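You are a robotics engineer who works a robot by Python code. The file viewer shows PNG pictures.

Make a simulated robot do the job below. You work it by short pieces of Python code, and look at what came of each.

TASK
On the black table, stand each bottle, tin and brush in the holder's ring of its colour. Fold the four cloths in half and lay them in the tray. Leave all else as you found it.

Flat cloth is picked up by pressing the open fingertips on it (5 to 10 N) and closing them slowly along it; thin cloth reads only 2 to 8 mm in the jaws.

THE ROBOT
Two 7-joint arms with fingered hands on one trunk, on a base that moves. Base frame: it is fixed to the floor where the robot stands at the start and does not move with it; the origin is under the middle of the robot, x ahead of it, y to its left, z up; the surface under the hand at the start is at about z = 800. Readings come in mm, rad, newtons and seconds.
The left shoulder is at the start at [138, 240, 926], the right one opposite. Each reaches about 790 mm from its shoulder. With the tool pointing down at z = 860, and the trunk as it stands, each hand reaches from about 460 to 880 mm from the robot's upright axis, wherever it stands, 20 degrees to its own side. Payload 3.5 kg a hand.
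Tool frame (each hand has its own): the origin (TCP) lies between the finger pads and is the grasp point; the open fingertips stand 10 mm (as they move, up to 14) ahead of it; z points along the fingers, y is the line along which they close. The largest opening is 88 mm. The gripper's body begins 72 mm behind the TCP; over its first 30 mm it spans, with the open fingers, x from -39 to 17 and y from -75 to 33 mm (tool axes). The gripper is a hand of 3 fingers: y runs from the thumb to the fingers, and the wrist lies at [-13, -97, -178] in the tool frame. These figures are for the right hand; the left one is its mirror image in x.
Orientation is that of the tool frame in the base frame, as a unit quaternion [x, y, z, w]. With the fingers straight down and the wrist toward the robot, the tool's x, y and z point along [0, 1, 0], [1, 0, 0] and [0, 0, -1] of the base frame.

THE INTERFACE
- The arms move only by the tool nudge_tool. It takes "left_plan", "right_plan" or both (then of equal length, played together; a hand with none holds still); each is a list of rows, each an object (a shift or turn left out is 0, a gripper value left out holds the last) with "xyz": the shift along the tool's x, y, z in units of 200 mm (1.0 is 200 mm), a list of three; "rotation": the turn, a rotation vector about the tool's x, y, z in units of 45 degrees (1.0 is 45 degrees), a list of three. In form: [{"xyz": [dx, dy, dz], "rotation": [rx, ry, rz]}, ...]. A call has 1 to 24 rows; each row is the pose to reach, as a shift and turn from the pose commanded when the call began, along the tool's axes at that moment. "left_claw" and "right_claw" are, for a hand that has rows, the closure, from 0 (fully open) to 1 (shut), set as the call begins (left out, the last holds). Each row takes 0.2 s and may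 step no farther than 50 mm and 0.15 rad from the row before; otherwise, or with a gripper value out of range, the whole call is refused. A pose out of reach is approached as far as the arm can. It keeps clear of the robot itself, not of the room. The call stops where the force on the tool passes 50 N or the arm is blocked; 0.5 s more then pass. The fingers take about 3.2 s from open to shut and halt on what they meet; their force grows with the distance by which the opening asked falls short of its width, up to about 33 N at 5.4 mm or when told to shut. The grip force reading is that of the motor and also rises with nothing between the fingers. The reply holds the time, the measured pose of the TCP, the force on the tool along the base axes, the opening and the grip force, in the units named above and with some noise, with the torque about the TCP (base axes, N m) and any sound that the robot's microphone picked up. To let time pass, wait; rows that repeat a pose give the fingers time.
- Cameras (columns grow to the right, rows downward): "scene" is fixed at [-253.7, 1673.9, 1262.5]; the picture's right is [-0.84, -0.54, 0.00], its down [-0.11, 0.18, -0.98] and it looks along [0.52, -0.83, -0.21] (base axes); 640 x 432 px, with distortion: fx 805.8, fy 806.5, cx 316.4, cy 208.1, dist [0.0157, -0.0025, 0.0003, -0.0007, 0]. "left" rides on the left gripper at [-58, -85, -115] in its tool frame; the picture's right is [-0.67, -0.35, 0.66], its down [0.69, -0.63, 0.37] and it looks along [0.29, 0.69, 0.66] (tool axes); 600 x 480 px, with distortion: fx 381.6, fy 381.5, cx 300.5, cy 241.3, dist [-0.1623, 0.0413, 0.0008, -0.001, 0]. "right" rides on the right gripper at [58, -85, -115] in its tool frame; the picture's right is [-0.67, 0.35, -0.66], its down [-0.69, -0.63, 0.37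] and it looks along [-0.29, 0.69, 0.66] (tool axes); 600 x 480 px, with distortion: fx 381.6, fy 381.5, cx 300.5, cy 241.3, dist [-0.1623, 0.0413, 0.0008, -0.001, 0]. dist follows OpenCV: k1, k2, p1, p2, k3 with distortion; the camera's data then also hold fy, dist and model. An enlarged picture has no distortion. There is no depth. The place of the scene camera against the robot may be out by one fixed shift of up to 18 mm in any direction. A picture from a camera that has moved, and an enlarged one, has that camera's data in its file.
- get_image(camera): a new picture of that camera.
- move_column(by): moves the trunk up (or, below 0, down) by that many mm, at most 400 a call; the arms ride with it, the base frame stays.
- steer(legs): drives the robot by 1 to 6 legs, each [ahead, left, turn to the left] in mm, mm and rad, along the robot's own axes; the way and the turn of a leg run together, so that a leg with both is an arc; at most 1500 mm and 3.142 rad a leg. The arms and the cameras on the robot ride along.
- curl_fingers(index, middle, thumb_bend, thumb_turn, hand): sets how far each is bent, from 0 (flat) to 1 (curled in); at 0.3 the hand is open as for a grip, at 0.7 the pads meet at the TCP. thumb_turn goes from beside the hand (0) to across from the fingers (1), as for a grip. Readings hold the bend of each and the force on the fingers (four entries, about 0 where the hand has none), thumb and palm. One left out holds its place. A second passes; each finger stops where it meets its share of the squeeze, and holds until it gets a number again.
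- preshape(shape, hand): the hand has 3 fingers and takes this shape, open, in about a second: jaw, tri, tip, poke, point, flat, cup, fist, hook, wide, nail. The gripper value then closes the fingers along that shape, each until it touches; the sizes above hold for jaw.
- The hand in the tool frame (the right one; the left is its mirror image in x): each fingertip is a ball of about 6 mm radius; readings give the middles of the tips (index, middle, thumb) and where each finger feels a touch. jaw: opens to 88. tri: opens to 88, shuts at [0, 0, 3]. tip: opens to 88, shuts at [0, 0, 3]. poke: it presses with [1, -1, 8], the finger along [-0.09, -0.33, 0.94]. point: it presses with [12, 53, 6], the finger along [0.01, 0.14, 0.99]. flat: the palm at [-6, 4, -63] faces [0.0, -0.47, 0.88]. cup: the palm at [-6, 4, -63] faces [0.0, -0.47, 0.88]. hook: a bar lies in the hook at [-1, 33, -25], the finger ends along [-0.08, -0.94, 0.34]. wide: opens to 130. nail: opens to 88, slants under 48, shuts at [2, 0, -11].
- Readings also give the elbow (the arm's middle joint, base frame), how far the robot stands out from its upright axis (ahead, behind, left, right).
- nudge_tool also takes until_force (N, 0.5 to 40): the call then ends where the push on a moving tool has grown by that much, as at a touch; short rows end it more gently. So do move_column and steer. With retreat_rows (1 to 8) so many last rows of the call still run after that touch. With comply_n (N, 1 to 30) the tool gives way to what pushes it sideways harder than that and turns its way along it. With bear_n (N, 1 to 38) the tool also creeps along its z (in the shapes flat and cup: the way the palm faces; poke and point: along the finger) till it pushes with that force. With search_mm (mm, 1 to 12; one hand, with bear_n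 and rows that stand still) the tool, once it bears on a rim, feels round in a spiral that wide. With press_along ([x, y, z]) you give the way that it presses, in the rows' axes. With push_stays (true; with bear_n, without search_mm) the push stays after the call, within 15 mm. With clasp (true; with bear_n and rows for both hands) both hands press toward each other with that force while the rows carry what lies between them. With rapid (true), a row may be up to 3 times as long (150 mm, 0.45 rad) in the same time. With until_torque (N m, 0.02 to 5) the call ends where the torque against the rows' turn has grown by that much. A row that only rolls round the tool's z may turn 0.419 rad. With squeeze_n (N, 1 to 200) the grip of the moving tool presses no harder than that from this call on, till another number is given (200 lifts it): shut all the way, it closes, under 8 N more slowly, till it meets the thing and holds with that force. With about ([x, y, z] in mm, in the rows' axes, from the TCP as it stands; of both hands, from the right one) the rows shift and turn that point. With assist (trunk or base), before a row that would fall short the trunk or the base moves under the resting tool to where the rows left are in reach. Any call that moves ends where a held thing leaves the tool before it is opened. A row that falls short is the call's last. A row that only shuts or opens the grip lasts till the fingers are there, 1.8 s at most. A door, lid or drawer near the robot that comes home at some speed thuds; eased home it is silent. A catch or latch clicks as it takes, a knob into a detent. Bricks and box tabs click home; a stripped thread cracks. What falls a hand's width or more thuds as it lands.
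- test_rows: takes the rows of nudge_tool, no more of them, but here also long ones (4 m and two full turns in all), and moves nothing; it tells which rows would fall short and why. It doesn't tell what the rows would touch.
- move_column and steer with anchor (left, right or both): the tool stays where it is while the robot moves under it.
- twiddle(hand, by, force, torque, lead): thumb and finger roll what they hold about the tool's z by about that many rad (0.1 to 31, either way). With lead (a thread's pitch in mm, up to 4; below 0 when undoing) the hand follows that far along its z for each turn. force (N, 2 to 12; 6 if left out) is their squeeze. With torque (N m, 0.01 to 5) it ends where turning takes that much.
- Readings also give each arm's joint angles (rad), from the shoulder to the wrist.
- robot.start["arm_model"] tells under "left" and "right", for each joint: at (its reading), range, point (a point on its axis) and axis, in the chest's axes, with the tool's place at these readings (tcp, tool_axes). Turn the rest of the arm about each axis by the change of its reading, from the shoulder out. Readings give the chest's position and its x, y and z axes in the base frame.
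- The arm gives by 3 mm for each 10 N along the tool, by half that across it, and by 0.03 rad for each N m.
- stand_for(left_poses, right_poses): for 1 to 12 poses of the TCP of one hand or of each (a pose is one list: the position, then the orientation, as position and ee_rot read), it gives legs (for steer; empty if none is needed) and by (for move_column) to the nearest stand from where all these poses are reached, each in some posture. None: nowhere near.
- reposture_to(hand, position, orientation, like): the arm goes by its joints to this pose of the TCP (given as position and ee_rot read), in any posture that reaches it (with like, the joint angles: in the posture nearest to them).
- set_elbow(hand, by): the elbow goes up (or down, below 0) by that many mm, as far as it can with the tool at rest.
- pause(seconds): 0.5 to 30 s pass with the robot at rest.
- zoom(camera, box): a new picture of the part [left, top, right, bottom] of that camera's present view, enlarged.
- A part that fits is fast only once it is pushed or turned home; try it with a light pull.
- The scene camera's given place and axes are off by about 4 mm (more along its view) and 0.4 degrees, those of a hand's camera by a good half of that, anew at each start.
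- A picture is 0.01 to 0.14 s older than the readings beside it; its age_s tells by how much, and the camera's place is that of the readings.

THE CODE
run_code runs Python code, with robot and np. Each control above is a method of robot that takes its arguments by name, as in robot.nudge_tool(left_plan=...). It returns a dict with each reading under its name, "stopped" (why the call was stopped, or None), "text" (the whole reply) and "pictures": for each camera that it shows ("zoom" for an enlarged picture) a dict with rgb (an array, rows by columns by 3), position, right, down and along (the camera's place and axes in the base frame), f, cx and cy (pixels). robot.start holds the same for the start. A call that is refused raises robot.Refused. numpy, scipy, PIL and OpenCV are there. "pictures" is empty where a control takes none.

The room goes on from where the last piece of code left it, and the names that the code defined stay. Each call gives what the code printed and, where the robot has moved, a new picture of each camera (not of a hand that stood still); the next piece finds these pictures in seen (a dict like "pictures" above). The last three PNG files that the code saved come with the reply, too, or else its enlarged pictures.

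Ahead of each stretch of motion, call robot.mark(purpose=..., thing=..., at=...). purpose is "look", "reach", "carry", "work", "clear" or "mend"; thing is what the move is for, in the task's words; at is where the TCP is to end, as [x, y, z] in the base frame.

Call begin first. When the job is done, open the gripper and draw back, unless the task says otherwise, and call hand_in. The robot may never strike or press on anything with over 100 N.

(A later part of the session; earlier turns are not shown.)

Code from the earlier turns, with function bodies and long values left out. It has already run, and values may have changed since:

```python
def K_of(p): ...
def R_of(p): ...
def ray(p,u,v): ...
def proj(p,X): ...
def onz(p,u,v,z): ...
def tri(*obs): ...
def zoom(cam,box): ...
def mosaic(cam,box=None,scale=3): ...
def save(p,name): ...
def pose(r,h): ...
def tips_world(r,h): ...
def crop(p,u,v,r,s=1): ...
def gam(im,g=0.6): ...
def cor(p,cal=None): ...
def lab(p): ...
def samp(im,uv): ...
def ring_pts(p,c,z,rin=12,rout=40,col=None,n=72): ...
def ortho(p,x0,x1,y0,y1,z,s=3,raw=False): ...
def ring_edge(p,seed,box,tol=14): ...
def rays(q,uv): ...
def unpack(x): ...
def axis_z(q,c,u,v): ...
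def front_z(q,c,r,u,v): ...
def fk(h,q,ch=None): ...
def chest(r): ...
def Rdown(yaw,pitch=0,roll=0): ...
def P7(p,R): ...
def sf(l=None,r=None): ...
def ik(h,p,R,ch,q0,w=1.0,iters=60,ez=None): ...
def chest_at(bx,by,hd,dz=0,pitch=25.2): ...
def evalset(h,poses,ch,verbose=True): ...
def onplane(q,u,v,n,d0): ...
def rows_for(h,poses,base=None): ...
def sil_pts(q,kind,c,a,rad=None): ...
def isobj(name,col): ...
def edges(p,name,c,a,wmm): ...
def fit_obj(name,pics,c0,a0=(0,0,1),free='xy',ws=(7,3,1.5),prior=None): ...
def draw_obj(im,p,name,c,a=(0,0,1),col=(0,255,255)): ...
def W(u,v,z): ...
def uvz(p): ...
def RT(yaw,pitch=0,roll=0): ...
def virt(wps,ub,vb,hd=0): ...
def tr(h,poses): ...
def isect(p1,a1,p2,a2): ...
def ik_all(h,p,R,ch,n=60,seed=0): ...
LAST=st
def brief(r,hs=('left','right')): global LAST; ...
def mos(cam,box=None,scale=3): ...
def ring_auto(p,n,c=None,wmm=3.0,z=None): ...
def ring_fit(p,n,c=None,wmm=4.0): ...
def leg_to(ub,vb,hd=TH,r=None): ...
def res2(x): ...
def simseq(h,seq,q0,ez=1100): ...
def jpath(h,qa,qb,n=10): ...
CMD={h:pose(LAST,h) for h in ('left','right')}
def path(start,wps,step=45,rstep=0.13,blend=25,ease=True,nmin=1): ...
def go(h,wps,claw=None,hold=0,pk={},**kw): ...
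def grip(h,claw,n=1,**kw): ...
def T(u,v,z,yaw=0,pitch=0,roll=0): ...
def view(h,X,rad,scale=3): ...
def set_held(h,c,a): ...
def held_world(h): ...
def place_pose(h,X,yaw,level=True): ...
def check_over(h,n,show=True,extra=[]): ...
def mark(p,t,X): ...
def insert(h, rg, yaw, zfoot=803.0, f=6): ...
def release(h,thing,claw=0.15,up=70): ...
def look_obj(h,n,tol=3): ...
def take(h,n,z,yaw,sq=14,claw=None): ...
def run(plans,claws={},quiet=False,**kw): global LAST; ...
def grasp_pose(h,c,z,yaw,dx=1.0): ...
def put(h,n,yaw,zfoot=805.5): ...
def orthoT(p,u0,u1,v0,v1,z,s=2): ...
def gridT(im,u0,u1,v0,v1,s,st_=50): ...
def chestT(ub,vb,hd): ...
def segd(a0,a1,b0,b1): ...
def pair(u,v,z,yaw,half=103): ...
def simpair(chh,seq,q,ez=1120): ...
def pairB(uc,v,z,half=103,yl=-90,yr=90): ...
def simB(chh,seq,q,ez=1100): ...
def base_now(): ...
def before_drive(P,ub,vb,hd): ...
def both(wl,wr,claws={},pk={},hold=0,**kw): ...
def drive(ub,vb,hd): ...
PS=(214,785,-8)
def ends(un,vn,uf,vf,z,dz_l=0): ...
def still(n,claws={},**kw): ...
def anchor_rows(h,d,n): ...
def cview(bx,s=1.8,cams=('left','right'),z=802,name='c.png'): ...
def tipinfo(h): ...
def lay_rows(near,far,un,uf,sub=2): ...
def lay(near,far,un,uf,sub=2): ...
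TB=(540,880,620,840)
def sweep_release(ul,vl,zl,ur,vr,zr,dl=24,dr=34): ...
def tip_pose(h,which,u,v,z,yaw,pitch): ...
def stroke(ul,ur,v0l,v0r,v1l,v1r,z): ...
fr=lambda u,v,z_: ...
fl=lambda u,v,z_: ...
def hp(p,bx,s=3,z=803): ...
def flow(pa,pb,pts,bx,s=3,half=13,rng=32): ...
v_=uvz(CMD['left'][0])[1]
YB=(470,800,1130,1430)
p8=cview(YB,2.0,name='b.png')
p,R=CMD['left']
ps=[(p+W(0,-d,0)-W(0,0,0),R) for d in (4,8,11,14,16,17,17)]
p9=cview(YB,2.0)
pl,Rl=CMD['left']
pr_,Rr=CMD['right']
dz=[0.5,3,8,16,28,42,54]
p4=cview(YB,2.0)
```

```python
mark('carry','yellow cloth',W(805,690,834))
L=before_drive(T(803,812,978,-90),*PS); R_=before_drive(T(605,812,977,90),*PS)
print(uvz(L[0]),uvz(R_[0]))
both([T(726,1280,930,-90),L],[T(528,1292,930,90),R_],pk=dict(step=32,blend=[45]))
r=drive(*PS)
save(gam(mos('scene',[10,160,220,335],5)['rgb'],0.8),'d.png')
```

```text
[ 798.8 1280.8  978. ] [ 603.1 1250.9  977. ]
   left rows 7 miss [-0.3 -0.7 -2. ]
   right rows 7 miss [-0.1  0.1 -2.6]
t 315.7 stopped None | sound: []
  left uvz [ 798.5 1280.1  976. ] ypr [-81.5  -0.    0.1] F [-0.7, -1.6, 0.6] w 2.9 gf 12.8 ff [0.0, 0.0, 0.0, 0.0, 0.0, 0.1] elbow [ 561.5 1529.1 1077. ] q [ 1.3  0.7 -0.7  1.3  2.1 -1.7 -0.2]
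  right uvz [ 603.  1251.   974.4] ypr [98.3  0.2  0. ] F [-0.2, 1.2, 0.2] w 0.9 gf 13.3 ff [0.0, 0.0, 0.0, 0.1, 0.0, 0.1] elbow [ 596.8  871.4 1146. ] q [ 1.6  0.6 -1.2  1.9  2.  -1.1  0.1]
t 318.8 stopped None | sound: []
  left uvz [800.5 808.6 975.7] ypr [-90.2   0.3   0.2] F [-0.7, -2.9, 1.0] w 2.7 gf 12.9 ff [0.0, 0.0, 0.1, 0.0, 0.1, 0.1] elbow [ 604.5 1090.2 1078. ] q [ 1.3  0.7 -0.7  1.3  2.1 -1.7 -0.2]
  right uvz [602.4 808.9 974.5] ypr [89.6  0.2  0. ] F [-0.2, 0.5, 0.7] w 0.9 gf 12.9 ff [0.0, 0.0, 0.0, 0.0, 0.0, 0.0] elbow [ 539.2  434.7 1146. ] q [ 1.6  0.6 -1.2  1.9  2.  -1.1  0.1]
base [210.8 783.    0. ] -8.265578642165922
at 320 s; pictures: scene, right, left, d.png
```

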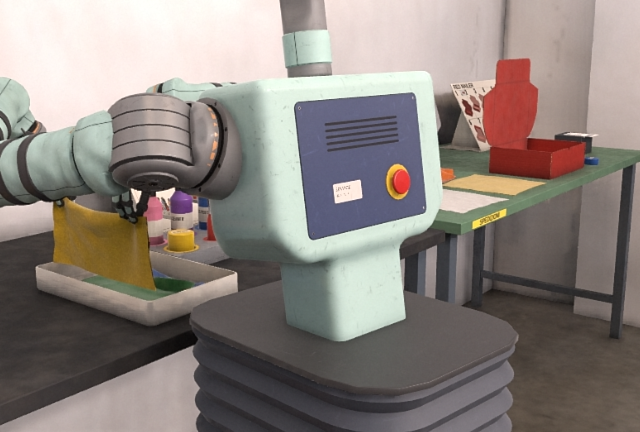

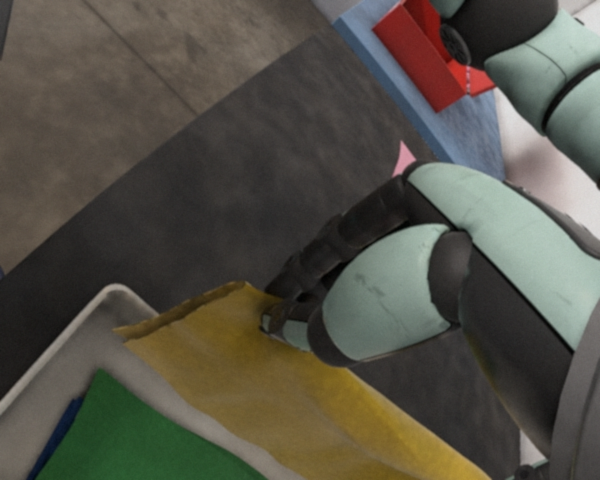

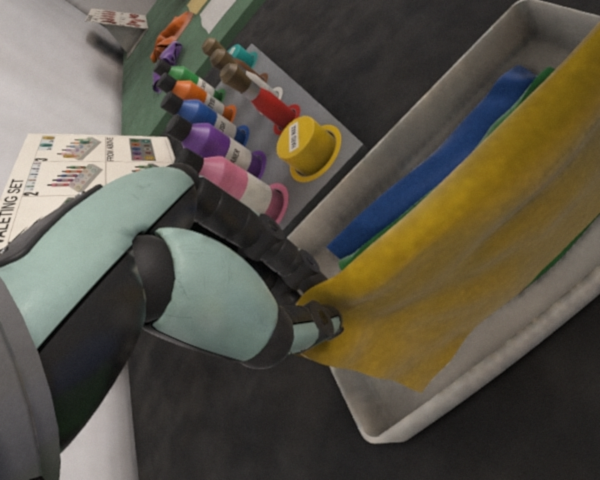

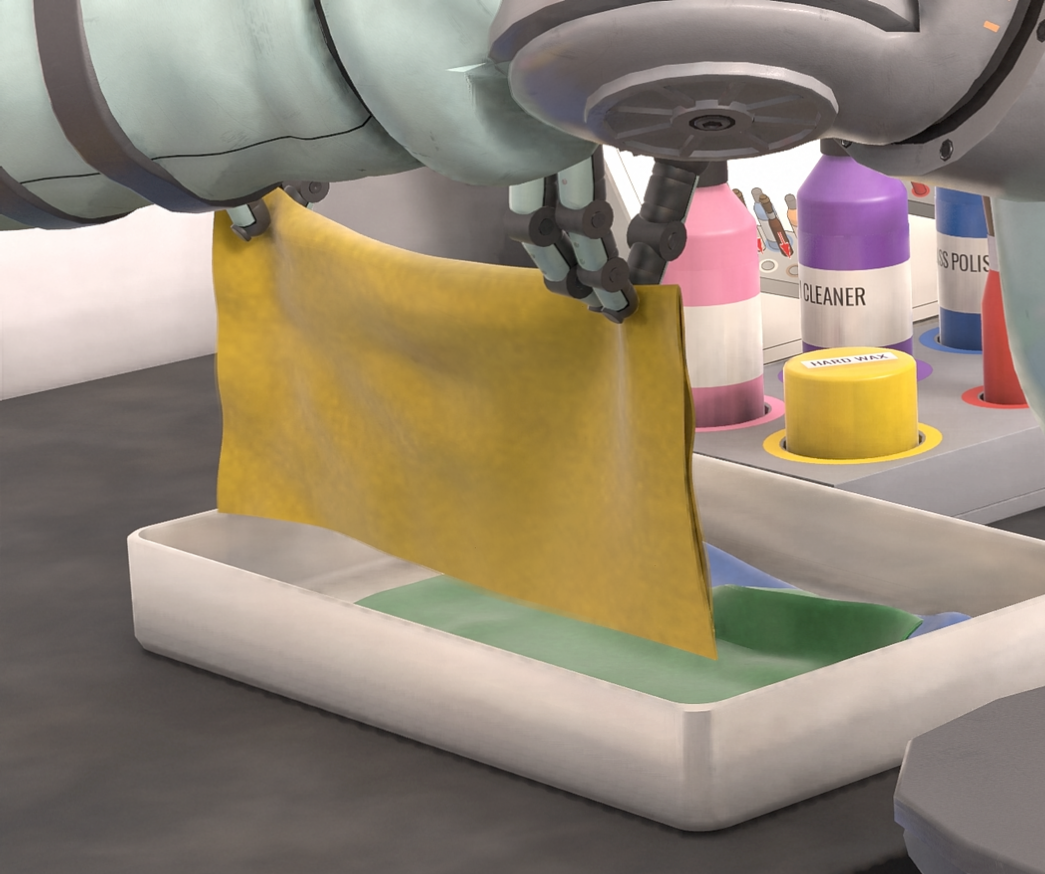

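```python
ps_=mos('scene',[10,160,220,335],5)
def atv(p,px,py,v):
    o,d=ray(p,px,py); uo=uvz(o); ud=uvz(o+d*1000)-uo; return (uo+ud*(v-uo[1])/ud[1]).round(0)
q=cor(ps_)
for px in [(717,660),(218,512),(680,286),(275,188),(470,584)]: print(px,atv(q,*px,811))
```

```text
(717, 660) [564. 811. 855.]
(218, 512) [841. 811. 856.]
(680, 286) [573. 811. 980.]
(275, 188) [791. 811. 985.]
(470, 584) [693. 811. 856.]
at 321 s; pictures: 1127_zoom.png, 1128_zoom.png, 1129_zoom.png
```

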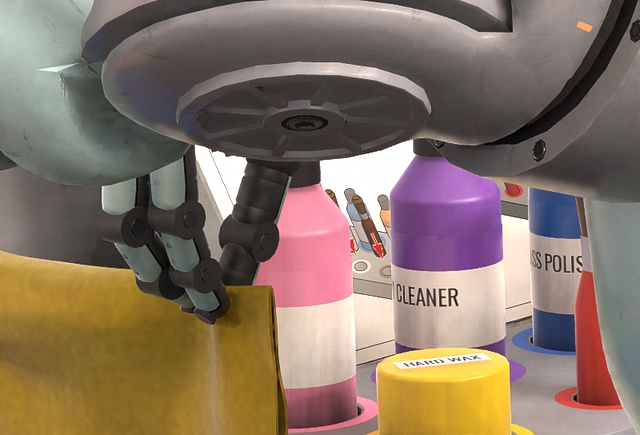

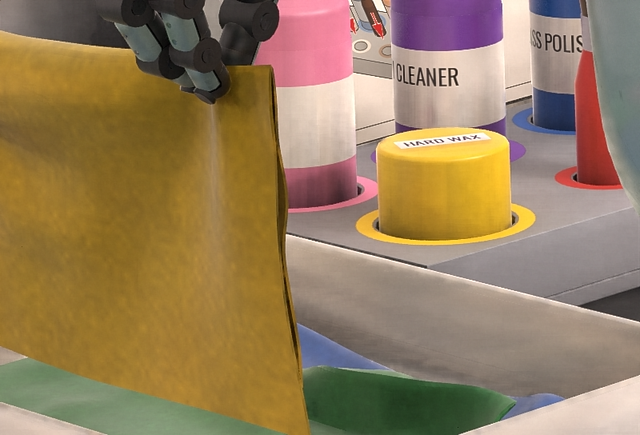

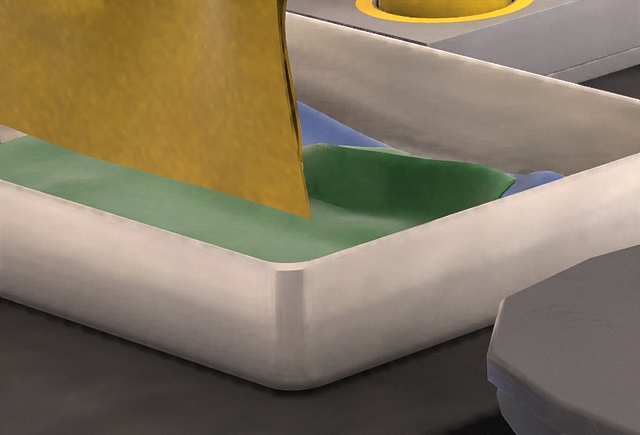

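```python
mark('carry','yellow cloth',W(809,672,835))
pts=[(792,952),(782,928),(756,913),(732,898),(710,880),(690,859),(672,836)]
lay(pts,pts,611,809)
tipinfo('left');tipinfo('right')
p_=cview(TB,2.2,z=812)
save(gam(mos('scene',[55,240,215,345],5)['rgb'],0.7),'d.png')
```

```text
every row is in reach
   left rows 14 miss [ 0.2  0.6 -0.2]
   right rows 14 miss [0.5 0.7 0.2]
t 324.6 stopped None | sound: []
  left uvz [809.2 672.6 835.8] ypr [-90.    0.1   0.1] F [-0.4, -1.7, 2.0] w 2.7 gf 12.8 ff [0.1, 0.0, 0.0, 0.0, 0.0, 0.1] elbow [ 596.8  953.8 1029. ] q [ 1.3  0.3 -0.8  0.8  1.8 -1.4 -0.5]
  right uvz [611.5 672.7 836.2] ypr [90.2  0.1  0.1] F [-1.0, 0.7, 0.7] w 0.9 gf 13.8 ff [0.0, 0.0, 0.1, 0.1, 0.1, 0.0] elbow [ 466.1  339.1 1060. ] q [ 1.2  0.9 -1.2  1.9  1.9 -1.  -0.4]
   left tips [[-5.4, 6.3, 3.1], [9.1, 4.8, 2.3], [-0.9, -6.6, 2.3]] [[803.8, 666.3, 832.7], [818.3, 667.8, 833.5], [808.3, 679.2, 833.5]]
   right tips [[3.4, 6.0, 3.3], [-9.0, 4.2, 1.8], [0.0, -4.1, 0.6]] [[608.0, 678.7, 832.9], [620.5, 676.9, 834.4], [611.5, 668.6, 835.6]]
at 325 s; pictures: scene, right, left, c.png, d.png
```

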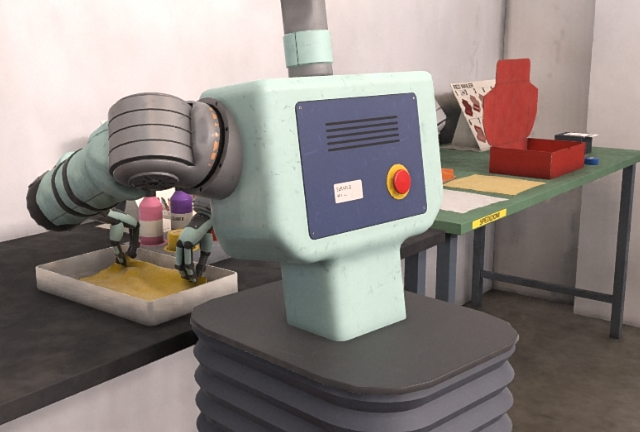

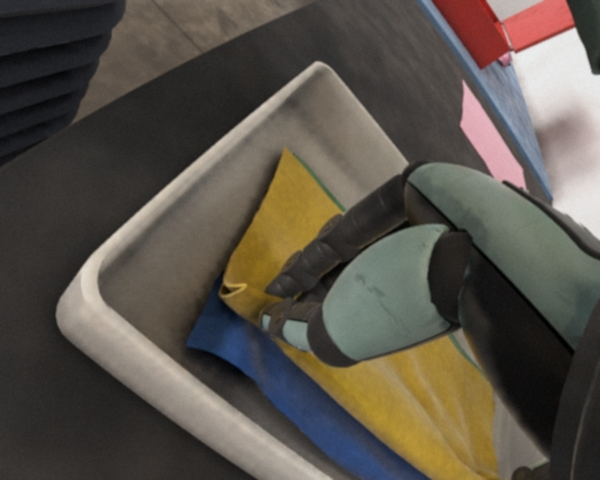

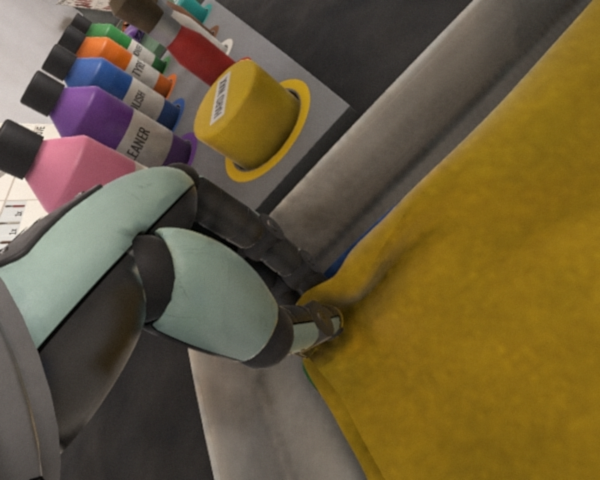

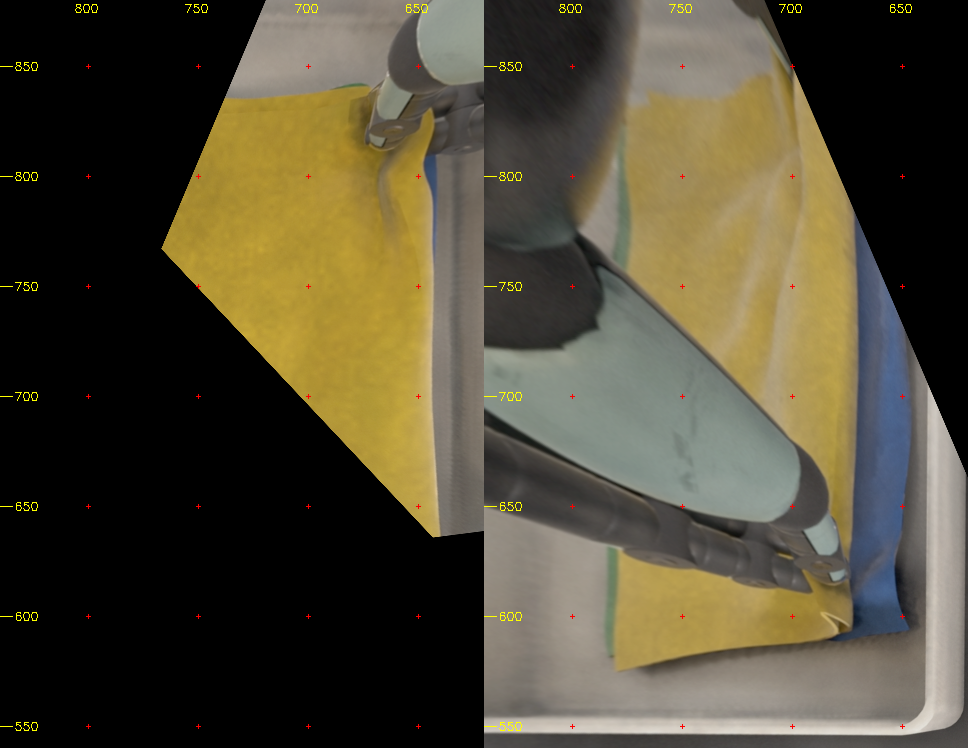

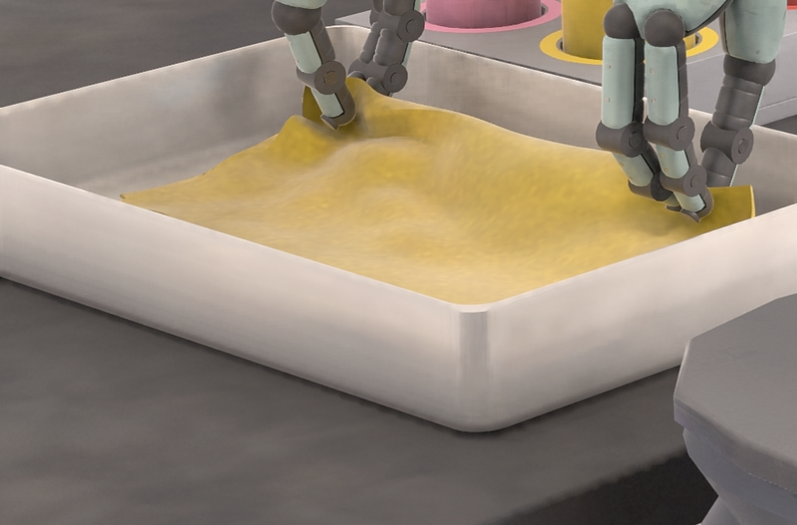

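```python
run({'left':[T(809,671,832,-90),T(809,671,828,-90)],'right':[T(611,669,832,90),T(611,667,827,90)]},quiet=True)
mark('clear','yellow cloth',W(800,700,905))
L=[T(809,v,z,-90) for v,z in [(671,828),(670,828),(668,829),(665,831),(662,834),(659,840),(660,856),(668,880),(684,900),(694,906)]]
R_=[T(611,v,z,90) for v,z in [(667,827),(665,827),(662,827),(659,828),(656,831),(655,838),(657,856),(667,880),(684,900),(694,906)]]
t_=robot.test_rows(left_plan=rows_for('left',L),right_plan=rows_for('right',R_))['text'].split('\n')[0]; print(t_); assert 'every row' in t_
run({'left':L,'right':R_},{'left':0.82,'right':0.82})
p_=cview(TB,2.2,z=815)
save(gam(mos('scene',[55,240,215,345],5)['rgb'],0.7),'d.png')
```

```text
every row is in reach
   left rows 10 miss [-0.3  0.1  0.2]
   right rows 10 miss [ 0.2  0.3 -0.2]
t 328.6 stopped None | sound: []
  left uvz [808.7 694.1 906.2] ypr [-89.9   0.1   0.1] F [-0.8, -1.9, 0.4] w 17.9 gf 0.1 ff [0.1, 0.0, 0.0, 0.0, 0.0, 0.0] elbow [ 608.6  987.1 1050. ] q [ 1.3  0.4 -0.7  1.   1.9 -1.5 -0.3]
  right uvz [611.2 694.3 905.8] ypr [90.3  0.1  0.2] F [-0.3, 2.3, -1.2] w 14.8 gf 0.2 ff [0.0, 0.0, 0.1, 0.1, 0.0, 0.0] elbow [ 483.5  346.8 1100. ] q [ 1.3  0.9 -1.2  2.   2.  -1.1 -0.2]
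at 329 s; pictures: scene, right, left, c.png, d.png
```

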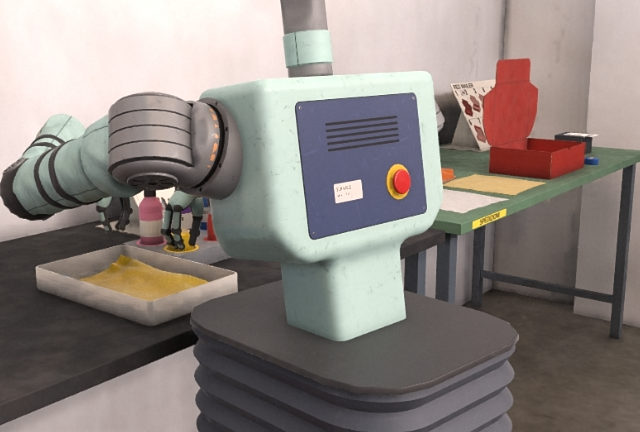

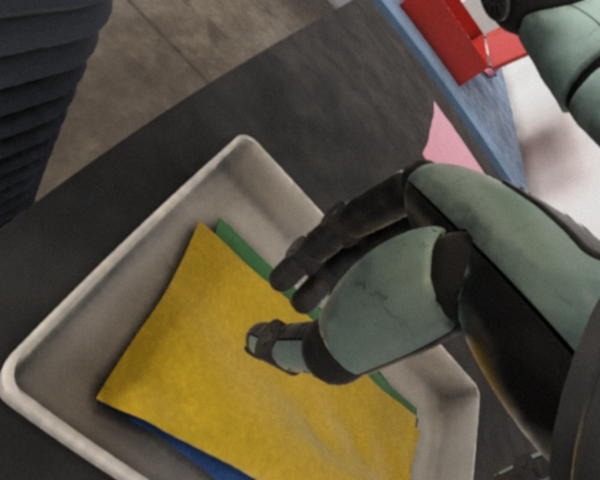

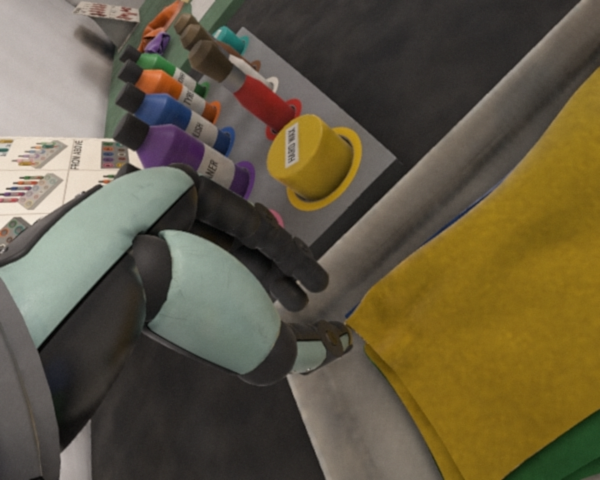

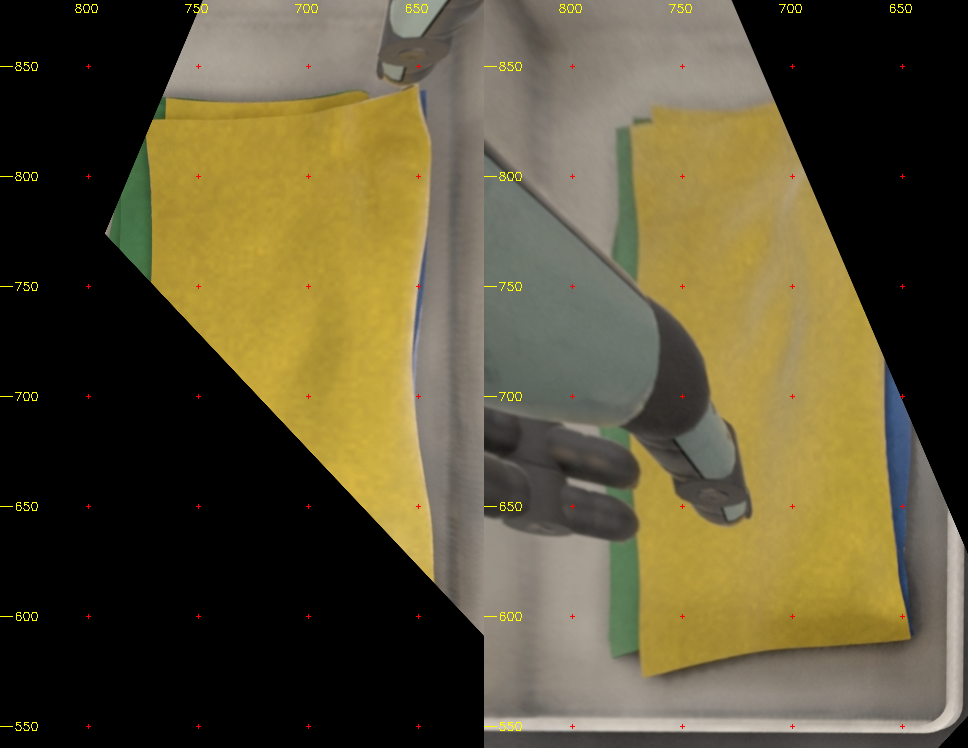

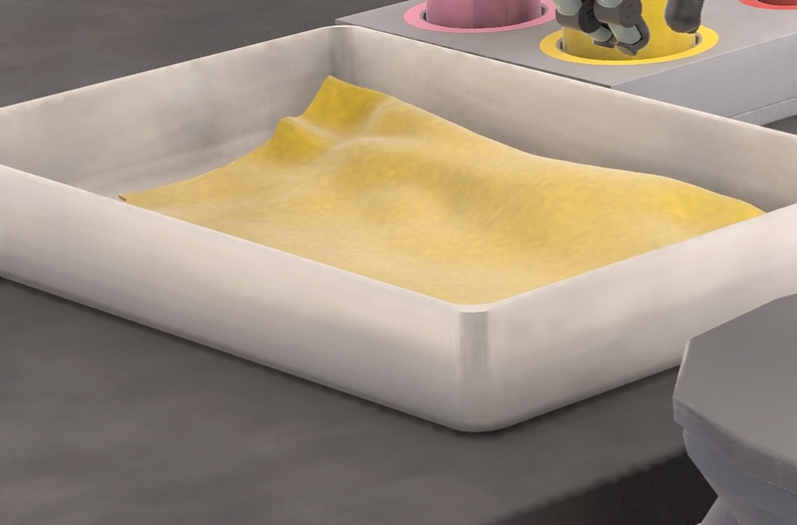

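```python
def tt(h,P,st):
    t_=robot.test_rows(**{h+'_plan':rows_for(h,[before_drive(P,*st)])})['text'].split('\n')[0]
    return 'ok' if 'every row' in t_ else t_[:260]
st=(224,1308,0)
print('side by side',tt('left',T(885,1407,811,0),st),'|',tt('right',T(885,1209,811,0),st))
for st in [(214,785,-8),(205,880,-15),(195,950,-25),(180,1000,-35),(170,1060,-45)]:
    print(st)
    for yaw in (-90,-70,-55):
        print('   R',yaw,tt('right',T(611,715,830,yaw),st),'|',tt('right',T(611,815,975,yaw),st))
    print('   L',tt('left',T(809,715,830,-90),st),'|',tt('left',T(809,815,975,-90),st))
```

```text
side by side ok | ok
(214, 785, -8)
   R -90 ok | right hand would fall short: row 1 (row 1: joint 5 at its end (1 is at the shoulder); short by 74.0 mm and 1.693 rad; another posture of the arm reaches the last pose; with assist the robot looks for a place from which the rows are in reach)
   R -70 right hand would fall short: row 1 (row 1: the arm would meet the robot's body; short by 16.0 mm and 0.559 rad; another posture of the arm reaches the last pose; with assist the robot looks for a place from which the rows are in reach) | right hand would fall short: row 1 (row 1: the arm would meet the robot's body; short by 22.0 mm and 0.454 rad; another posture of the arm reaches the last pose; with assist the robot looks for a place from which the rows are in reach)
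   R -55 right hand would fall short: row 1 (row 1: the arm would meet the robot's body; short by 8.0 mm and 0.279 rad; another posture of the arm reaches the last pose; with assist the robot looks for a place from which the rows are in reach) | right hand would fall short: row 1 (row 1: the arm would meet the robot's body; short by 12.0 mm and 0.227 rad; another posture of the arm reaches the last pose; with assist the robot looks for a place from which the rows are in reach)
   L ok | ok
(205, 880, -15)
   R -90 right hand would fall short: row 1 (row 1: the arm would meet the robot's body; short by 17.0 mm and 0.628 rad; another posture of the arm reaches the last pose; with assist the robot looks for a place from which the rows are in reach) | right hand would fall short: row 1 (row 1: the arm would meet the robot's body; short by 16.0 mm and 0.489 rad; another posture of the arm reaches the last pose; with assist the robot looks for a place from which the rows are in reach)
   R -70 right hand would fall short: row 1 (row 1: the arm would meet the robot's body; short by 6.0 mm and 0.209 rad; another posture of the arm reaches the last pose; with assist the robot looks for a place from which the rows are in reach) | right hand would fall short: row 1 (row 1: the arm would meet the robot's body; short by 5.0 mm and 0.122 rad; another posture of the arm reaches the last pose; with assist the robot looks for a place from which the rows are in reach)
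   R -55 ok | ok
   L ok | ok
(195, 950, -25)
   R -90 right hand would fall short: row 1 (row 1: the arm would meet the robot's body; short by 6.0 mm and 0.175 rad; the last pose is in reach with the trunk moved by -50.0 mm; with assist the robot looks for a place from which the rows are in reach) | right hand would fall short: row 1 (row 1: the arm would meet the robot's body; short by 11.0 mm and 0.279 rad; another posture of the arm reaches the last pose; with assist the robot looks for a place from which the rows are in reach)
   R -70 ok | ok
   R -55 ok | ok
   L ok | ok
(180, 1000, -35)
   R -90 ok | right hand would fall short: row 1 (row 1: the arm would meet the robot's body; short by 9.0 mm and 0.175 rad; the last pose is in reach with the trunk moved by -50.0 mm; with assist the robot looks for a place from which the rows are in reach)
   R -70 ok | ok
   R -55 ok | ok
   L ok | ok
(170, 1060, -45)
   R -90 right hand would fall short: row 1 (row 1: the arm would meet the other arm; short by 6.0 mm and 0.07 rad; the last pose is in reach with the trunk moved by -100.0 mm; with assist the robot looks for a place from which the rows are in reach) | right hand would fall short: row 1 (row 1: the arm would meet the other arm; short by 34.0 mm and 0.436 rad; the last pose is in reach with the trunk moved by -50.0 mm; with assist the robot looks for a place from which the rows are in reach)
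   R -70 ok | right hand would fall short: row 1 (row 1: the arm would meet the other arm; short by 16.0 mm and 0.175 rad; the last pose is in reach with the trunk moved by -100.0 mm; with assist the robot looks for a place from which the rows are in reach)
   R -55 ok | right hand would fall short: row 1 (row 1: the arm would meet the other arm; short by 18.0 mm and 0.175 rad; the last pose is in reach with the trunk moved by -100.0 mm; with assist the robot looks for a place from which the rows are in reach)
   L ok | ok
at 329 s; pictures: scene
```

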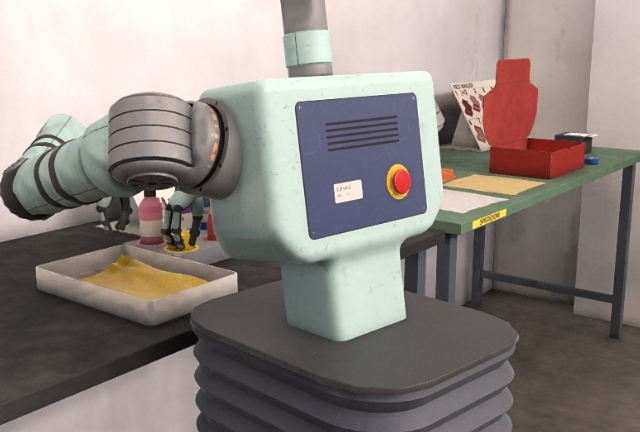

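```python
def tb(L,R_,st):
    t_=robot.test_rows(left_plan=rows_for('left',[before_drive(P,*st) for P in L]),right_plan=rows_for('right',[before_drive(P,*st) for P in R_]))['text'].split('\n')[0]
    return 'ok' if 'every row' in t_ else t_[:300]
for st in [(223,1180,0),(223,1220,0),(223,1260,0),(223,1300,0)]:
    L=[T(788,1386,860,-90),T(788,1386,811,-90),T(680,1386,811,-90),T(575,1386,811,-90),T(575,1386,840,-90),T(770,1307,840,-90),T(770,1307,811,-90),T(770,1285,811,-90)]
    R_=[T(788,1230,860,90),T(788,1230,811,90),T(680,1230,811,90),T(575,1230,811,90),T(575,1230,840,90),T(572,1307,840,90),T(572,1307,811,90),T(572,1329,811,90)]
    print(st,tb(L,R_,st))
pA=mos('right',[330,0,600,200],3); save(gam(pA['rgb'],0.8),'d.png')
```

```text
(223, 1180, 0) ok
(223, 1220, 0) ok
(223, 1260, 0) ok
(223, 1300, 0) ok
at 329 s; pictures: scene, d.png
```

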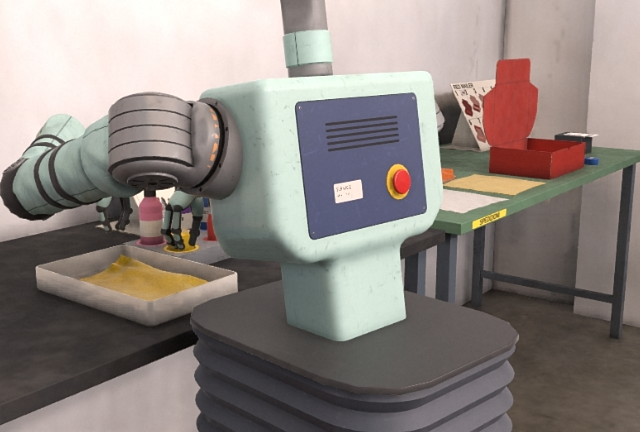

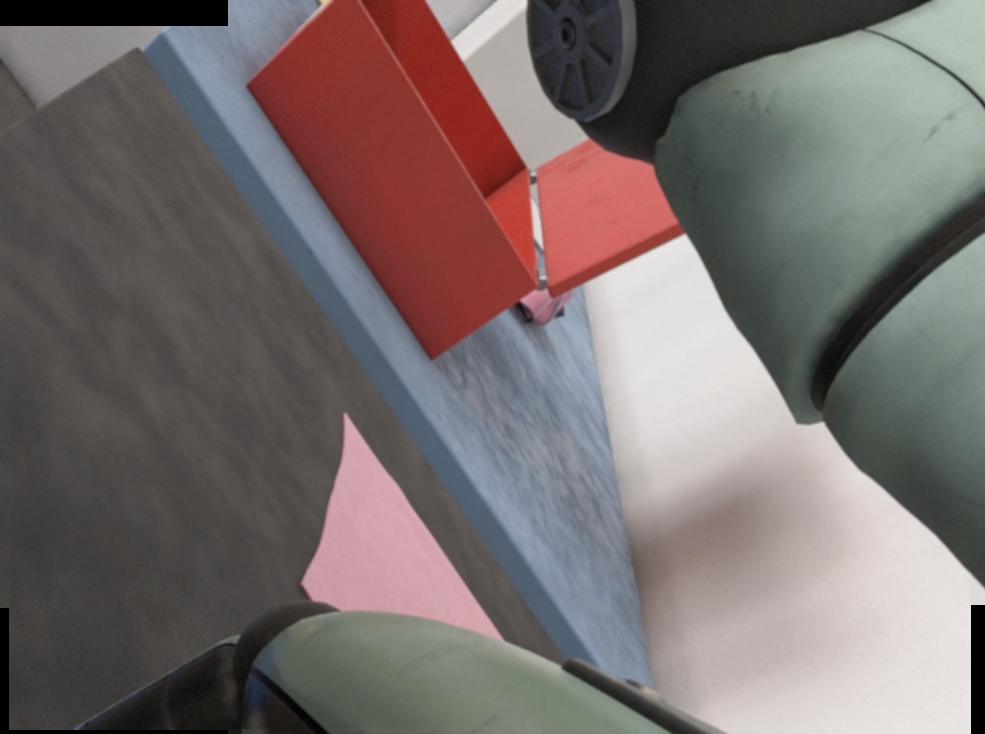

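```python
pB=p4[1]; im=gam(pB['rgb'],0.8); print(np.asarray(im).shape); save(im,'d.png')
```

```text
(844, 1062, 3)
at 329 s; pictures: d.png
```

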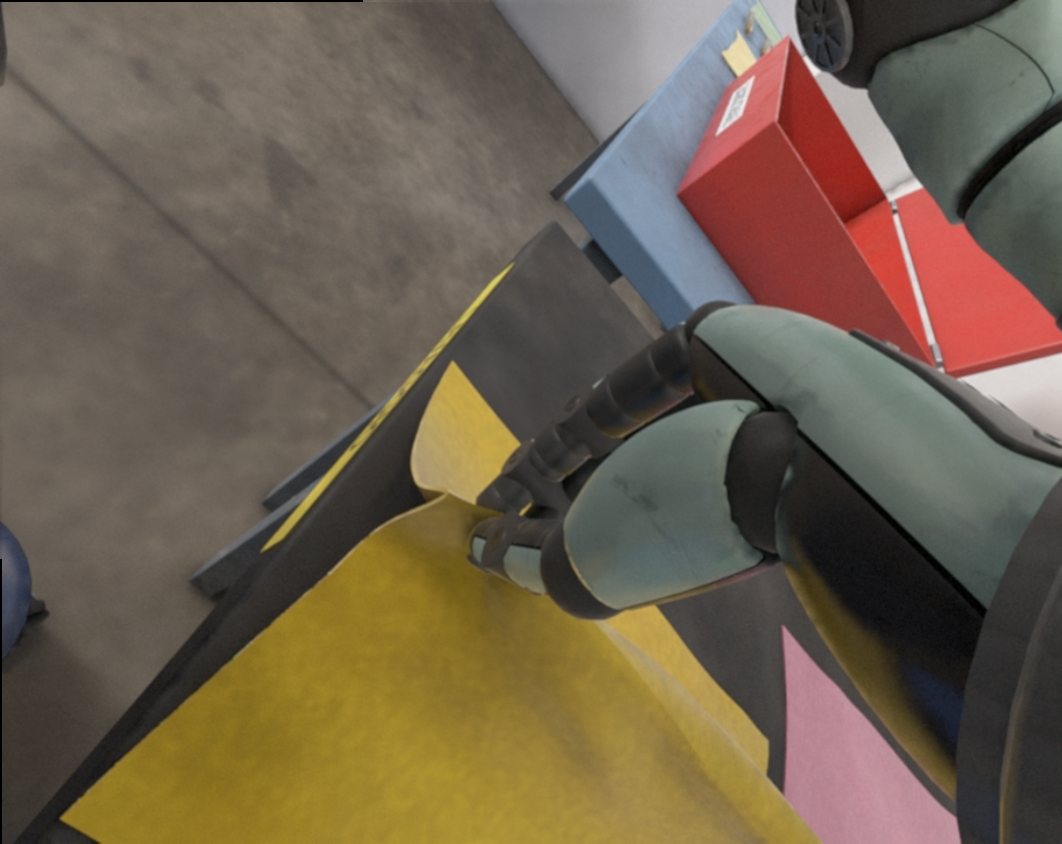

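```python
for n,a,b in [('box front bottom',(248,86),(678,194)),('box rear top',(537,288),(937,368)),('table corner top',(165,28),(589,177)),('hinge far',(530,172),(891,200)),('pink corner',(345,412),(783,625))]:
    X,e=tri((cor(pA),*a),(cor(pB),*b)); print(n,uvz(X),e)
print(uvz(np.array([512.7,1555.5,999])), uvz(np.array([500.8,1553.3,978])))
```

```text
box front bottom [ 563.7 1753.8  801.5] [0.3, 0.3]
box rear top [ 843.2 1756.6  894.7] [0.9, 0.9]
table corner top [ 493.3 1615.3  804.6] [1.1, 1.1]
hinge far [ 842.8 2209.3  896.4] [0.8, 0.8]
pink corner [ 757.9 1434.6  802.3] [0.0, 0.0]
[ 358.5 1598.1  999. ] [ 346.8 1594.8  978. ]
at 329 s; pictures: none, as the robot has not moved
```

```python
mark('reach','pink cloth',W(786,1381,812))
r=drive(223,1185,0)
both([T(790,1340,880,-90,0.4),T(786,1381,835,-90,0.4)],[T(760,1200,880,90,0.5),T(786,1234,835,90,0.5)],claws={'left':0.32,'right':0.32},pk=dict(blend=[35]),hold=1)
KB=(520,1040,1160,1460)
p_=cview(KB,1.7)
```

```text
t 331.3 stopped None | sound: []
  left uvz [ 828.7 1181.2  906.1] ypr [-81.7   0.2   0.1] F [0.7, -1.3, 1.0] w 17.9 gf 0.1 ff [0.0, 0.1, 0.0, 0.0, 0.0, 0.0] elbow [ 588.9 1444.4 1051. ] q [ 1.3  0.4 -0.7  1.   1.9 -1.5 -0.3]
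  right uvz [ 633.3 1153.   905.5] ypr [98.5 -0.1  0.1] F [-1.0, -0.3, 0.3] w 15.0 gf 0.1 ff [0.0, 0.0, 0.1, 0.0, 0.0, 0.0] elbow [ 557.4  792.2 1100. ] q [ 1.3  0.9 -1.2  2.   2.  -1.1 -0.2]
base [ 225.6 1184.8    0. ] 0.15690094625717865
   left rows 8 miss [ 0.2  1.3 -0.6]
   right rows 8 miss [-0.3  1.9 -0.1]
t 334.0 stopped None | sound: []
  left uvz [ 786.2 1382.3  834.4] ypr [-89.9  -0.6  -0. ] F [-0.4, -2.8, 2.7] w 57.2 gf 0.1 ff [0.1, 0.0, 0.0, 0.0, 0.0, 0.1] elbow [ 522.9 1573.5 1003. ] q [ 1.   0.7 -0.6  1.2  2.1 -1.7 -0.7]
  right uvz [ 785.7 1235.9  834.9] ypr [90.1 -0.1 -0.2] F [-0.1, 1.2, -0.1] w 60.6 gf 0.1 ff [0.0, 0.0, 0.0, 0.1, 0.0, 0.0] elbow [ 590.2  939.1 1054. ] q [ 1.4  0.4 -1.2  1.   2.1 -1.2 -0.6]
at 334 s; pictures: scene, right, left, c.png
```

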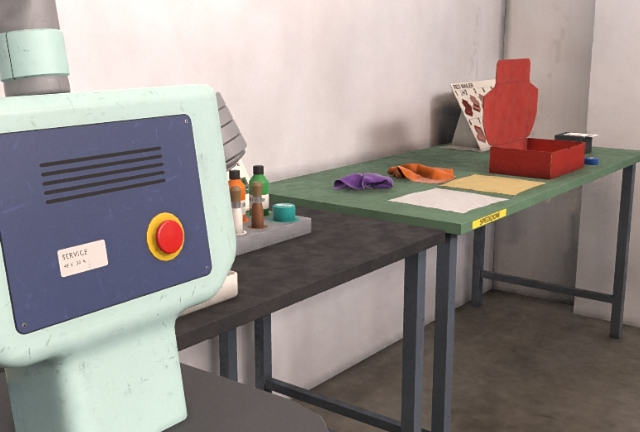

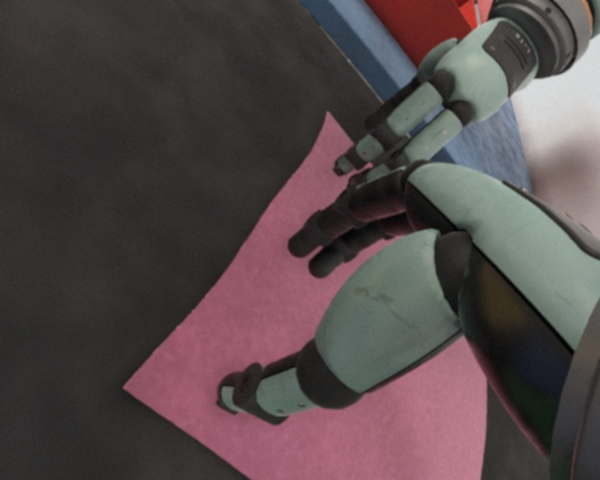

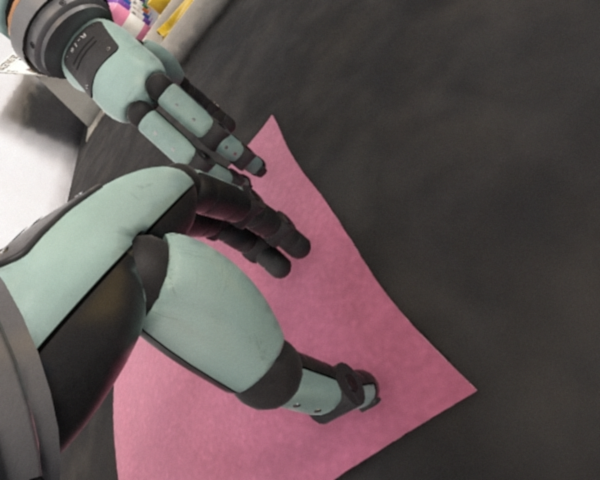

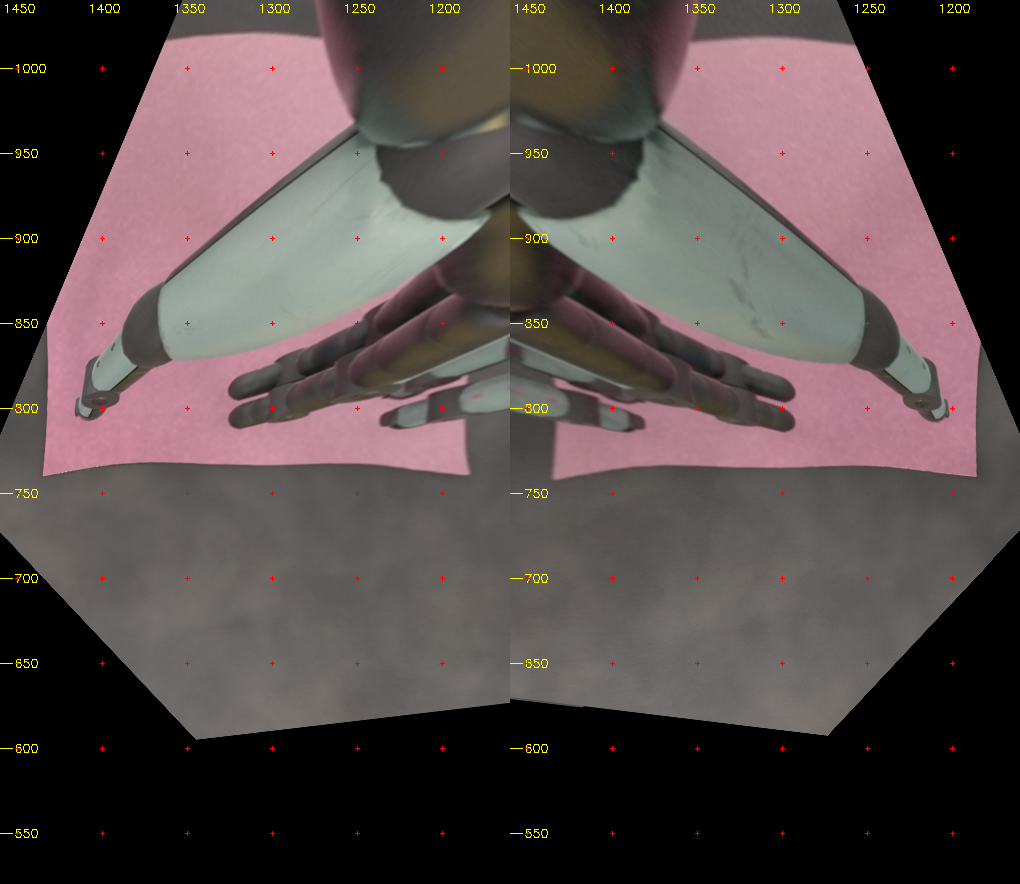

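```python
both([T(790,1380,813.5,-90,0.4)],[T(790,1235,813.5,90,0.5)],claws={'left':0.29,'right':0.29},pk=dict(step=15),quiet=True)
mark('work','pink cloth',W(575,1380,811))
still(3,{'left':0.29,'right':0.29},bear_n=7,quiet=True)
Pl,Pr=CMD['left'],CMD['right']
sh=lambda P,du,dv=0,dz=0:(P[0]+W(du,dv,dz)-W(0,0,0),P[1])
ds=[3,9,18,29,40,51,60,66]
run({'left':[sh(Pl,-d) for d in ds],'right':[sh(Pr,-d) for d in ds]},{'left':0.29,'right':0.29},bear_n=7)
tipinfo('left');tipinfo('right')
p_=cview(KB,1.7)
```

```text
left rows 8 miss [ 0.6 -0.4 -0.2]
   right rows 8 miss [ 0.8  0.2 -0.7]
t 338.1 stopped None | sound: []
  left uvz [ 724.8 1381.   810.8] ypr [-90.   -0.5   0.2] F [3.0, -2.0, 5.6] w 31.2 gf 1.2 ff [0.7, 0.1, 0.1, 0.0, 0.0, 0.0] elbow [ 477.3 1608.3  980. ] q [ 0.8  0.8 -0.6  1.5  2.  -1.6 -0.6]
  right uvz [ 724.3 1236.6  810.2] ypr [89.9 -0.2 -0.5] F [4.7, 0.2, 6.9] w 61.4 gf 0.1 ff [0.1, 0.0, 0.0, 0.0, 0.0, 0.0] elbow [ 580.1  898.9 1036. ] q [ 1.3  0.5 -1.2  1.3  1.9 -1.  -0.3]
   left tips [[-4.2, 18.5, 4.5], [8.6, 21.5, 2.6], [3.3, -22.0, 2.1]] [[720.6, 1362.5, 806.4], [733.4, 1359.5, 808.4], [728.1, 1403.0, 808.5]]
   right tips [[5.0, 36.5, 2.6], [-9.7, 36.8, 3.1], [-0.2, -38.9, 1.2]] [[719.4, 1273.1, 807.7], [734.1, 1273.4, 807.3], [724.4, 1197.7, 808.8]]
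at 338 s; pictures: scene, right, left, c.png
```

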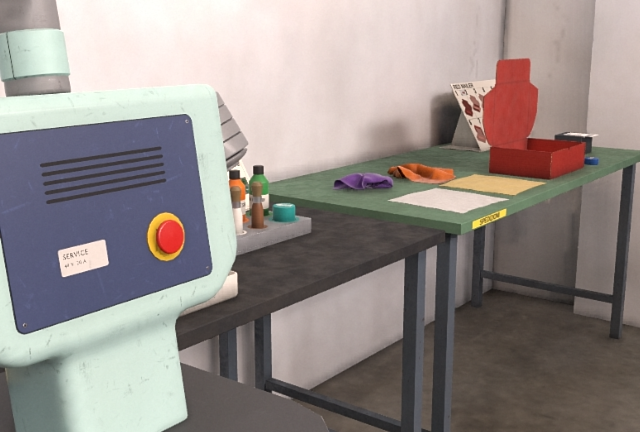

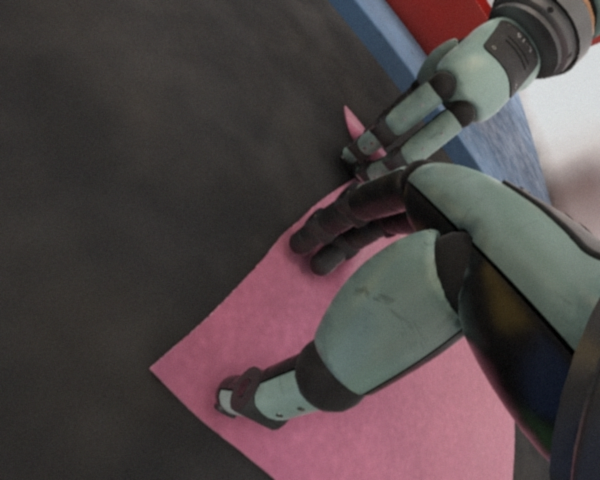

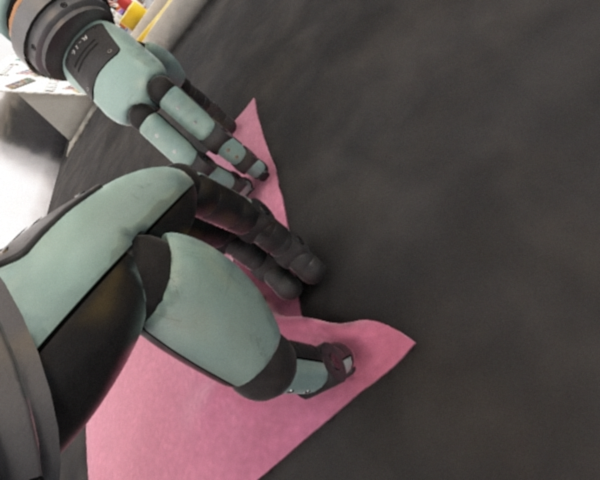

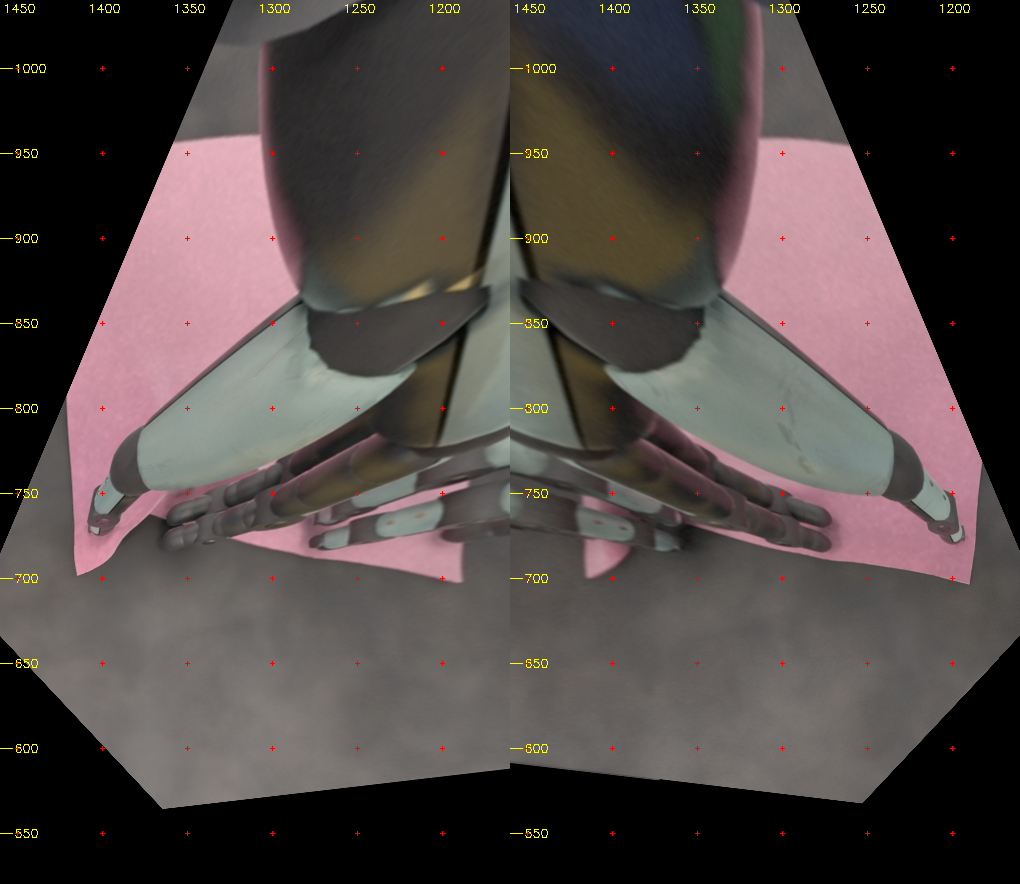

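```python
tl=uvz(tips_world(LAST,'left')[2]); tr_=uvz(tips_world(LAST,'right')[2]); print(tl,tr_)
ds=[0,2,8,18,31,46,61,76,91,106,120,132,141,146]
L=[tip_pose('left','thumb',tl[0]-d,tl[1]+min(1,d/100)*9,tl[2],-90,min(6,3.2*(k+1))) for k,d in enumerate(ds)]
R_=[tip_pose('right','thumb',tr_[0]-d,tr_[1],tr_[2],90,min(4,2.2*(k+1))) for k,d in enumerate(ds)]
run({'left':L,'right':R_},{'left':0.62,'right':0.29},bear_n=6)
tipinfo('left');tipinfo('right')
KB=(520,860,1150,1460)
p_=cview(KB,1.9)
```

```text
[ 728.1 1403.   808.5] [ 724.4 1197.7  808.8]
   left rows 14 miss [-0.1  1.4  0.4]
   right rows 14 miss [-0.1  0.2 -0.2]
t 341.4 stopped None | sound: []
  left uvz [ 578.8 1391.7  813.3] ypr [-89.9  -5.8  -0.6] F [2.5, -0.5, 6.7] w 34.4 gf 0.0 ff [0.0, 0.0, 0.0, 0.0, 0.0, 0.0] elbow [ 358.1 1676.9  981. ] q [ 0.3  1.1 -0.4  2.1  2.  -1.4 -0.6]
  right uvz [ 578.1 1236.6  812.5] ypr [90.3 -3.6 -0.1] F [4.2, 3.7, 7.1] w 63.1 gf 0.1 ff [0.0, 0.0, 0.0, 0.0, 0.0, 0.0] elbow [ 555.3  844.2 1015. ] q [ 1.2  0.6 -1.3  2.   1.4 -0.9  0.2]
   left tips [[-4.9, 22.9, 4.9], [9.0, 23.4, 3.1], [0.2, -24.4, 1.4]] [[573.9, 1368.4, 810.8], [587.8, 1368.1, 812.6], [578.9, 1415.8, 809.4]]
   right tips [[5.0, 36.5, 2.6], [-9.7, 36.8, 3.1], [-2.8, -34.8, 2.9]] [[572.9, 1273.2, 812.2], [587.6, 1273.6, 811.6], [581.1, 1202.1, 807.4]]
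at 342 s; pictures: scene, right, left, c.png
```

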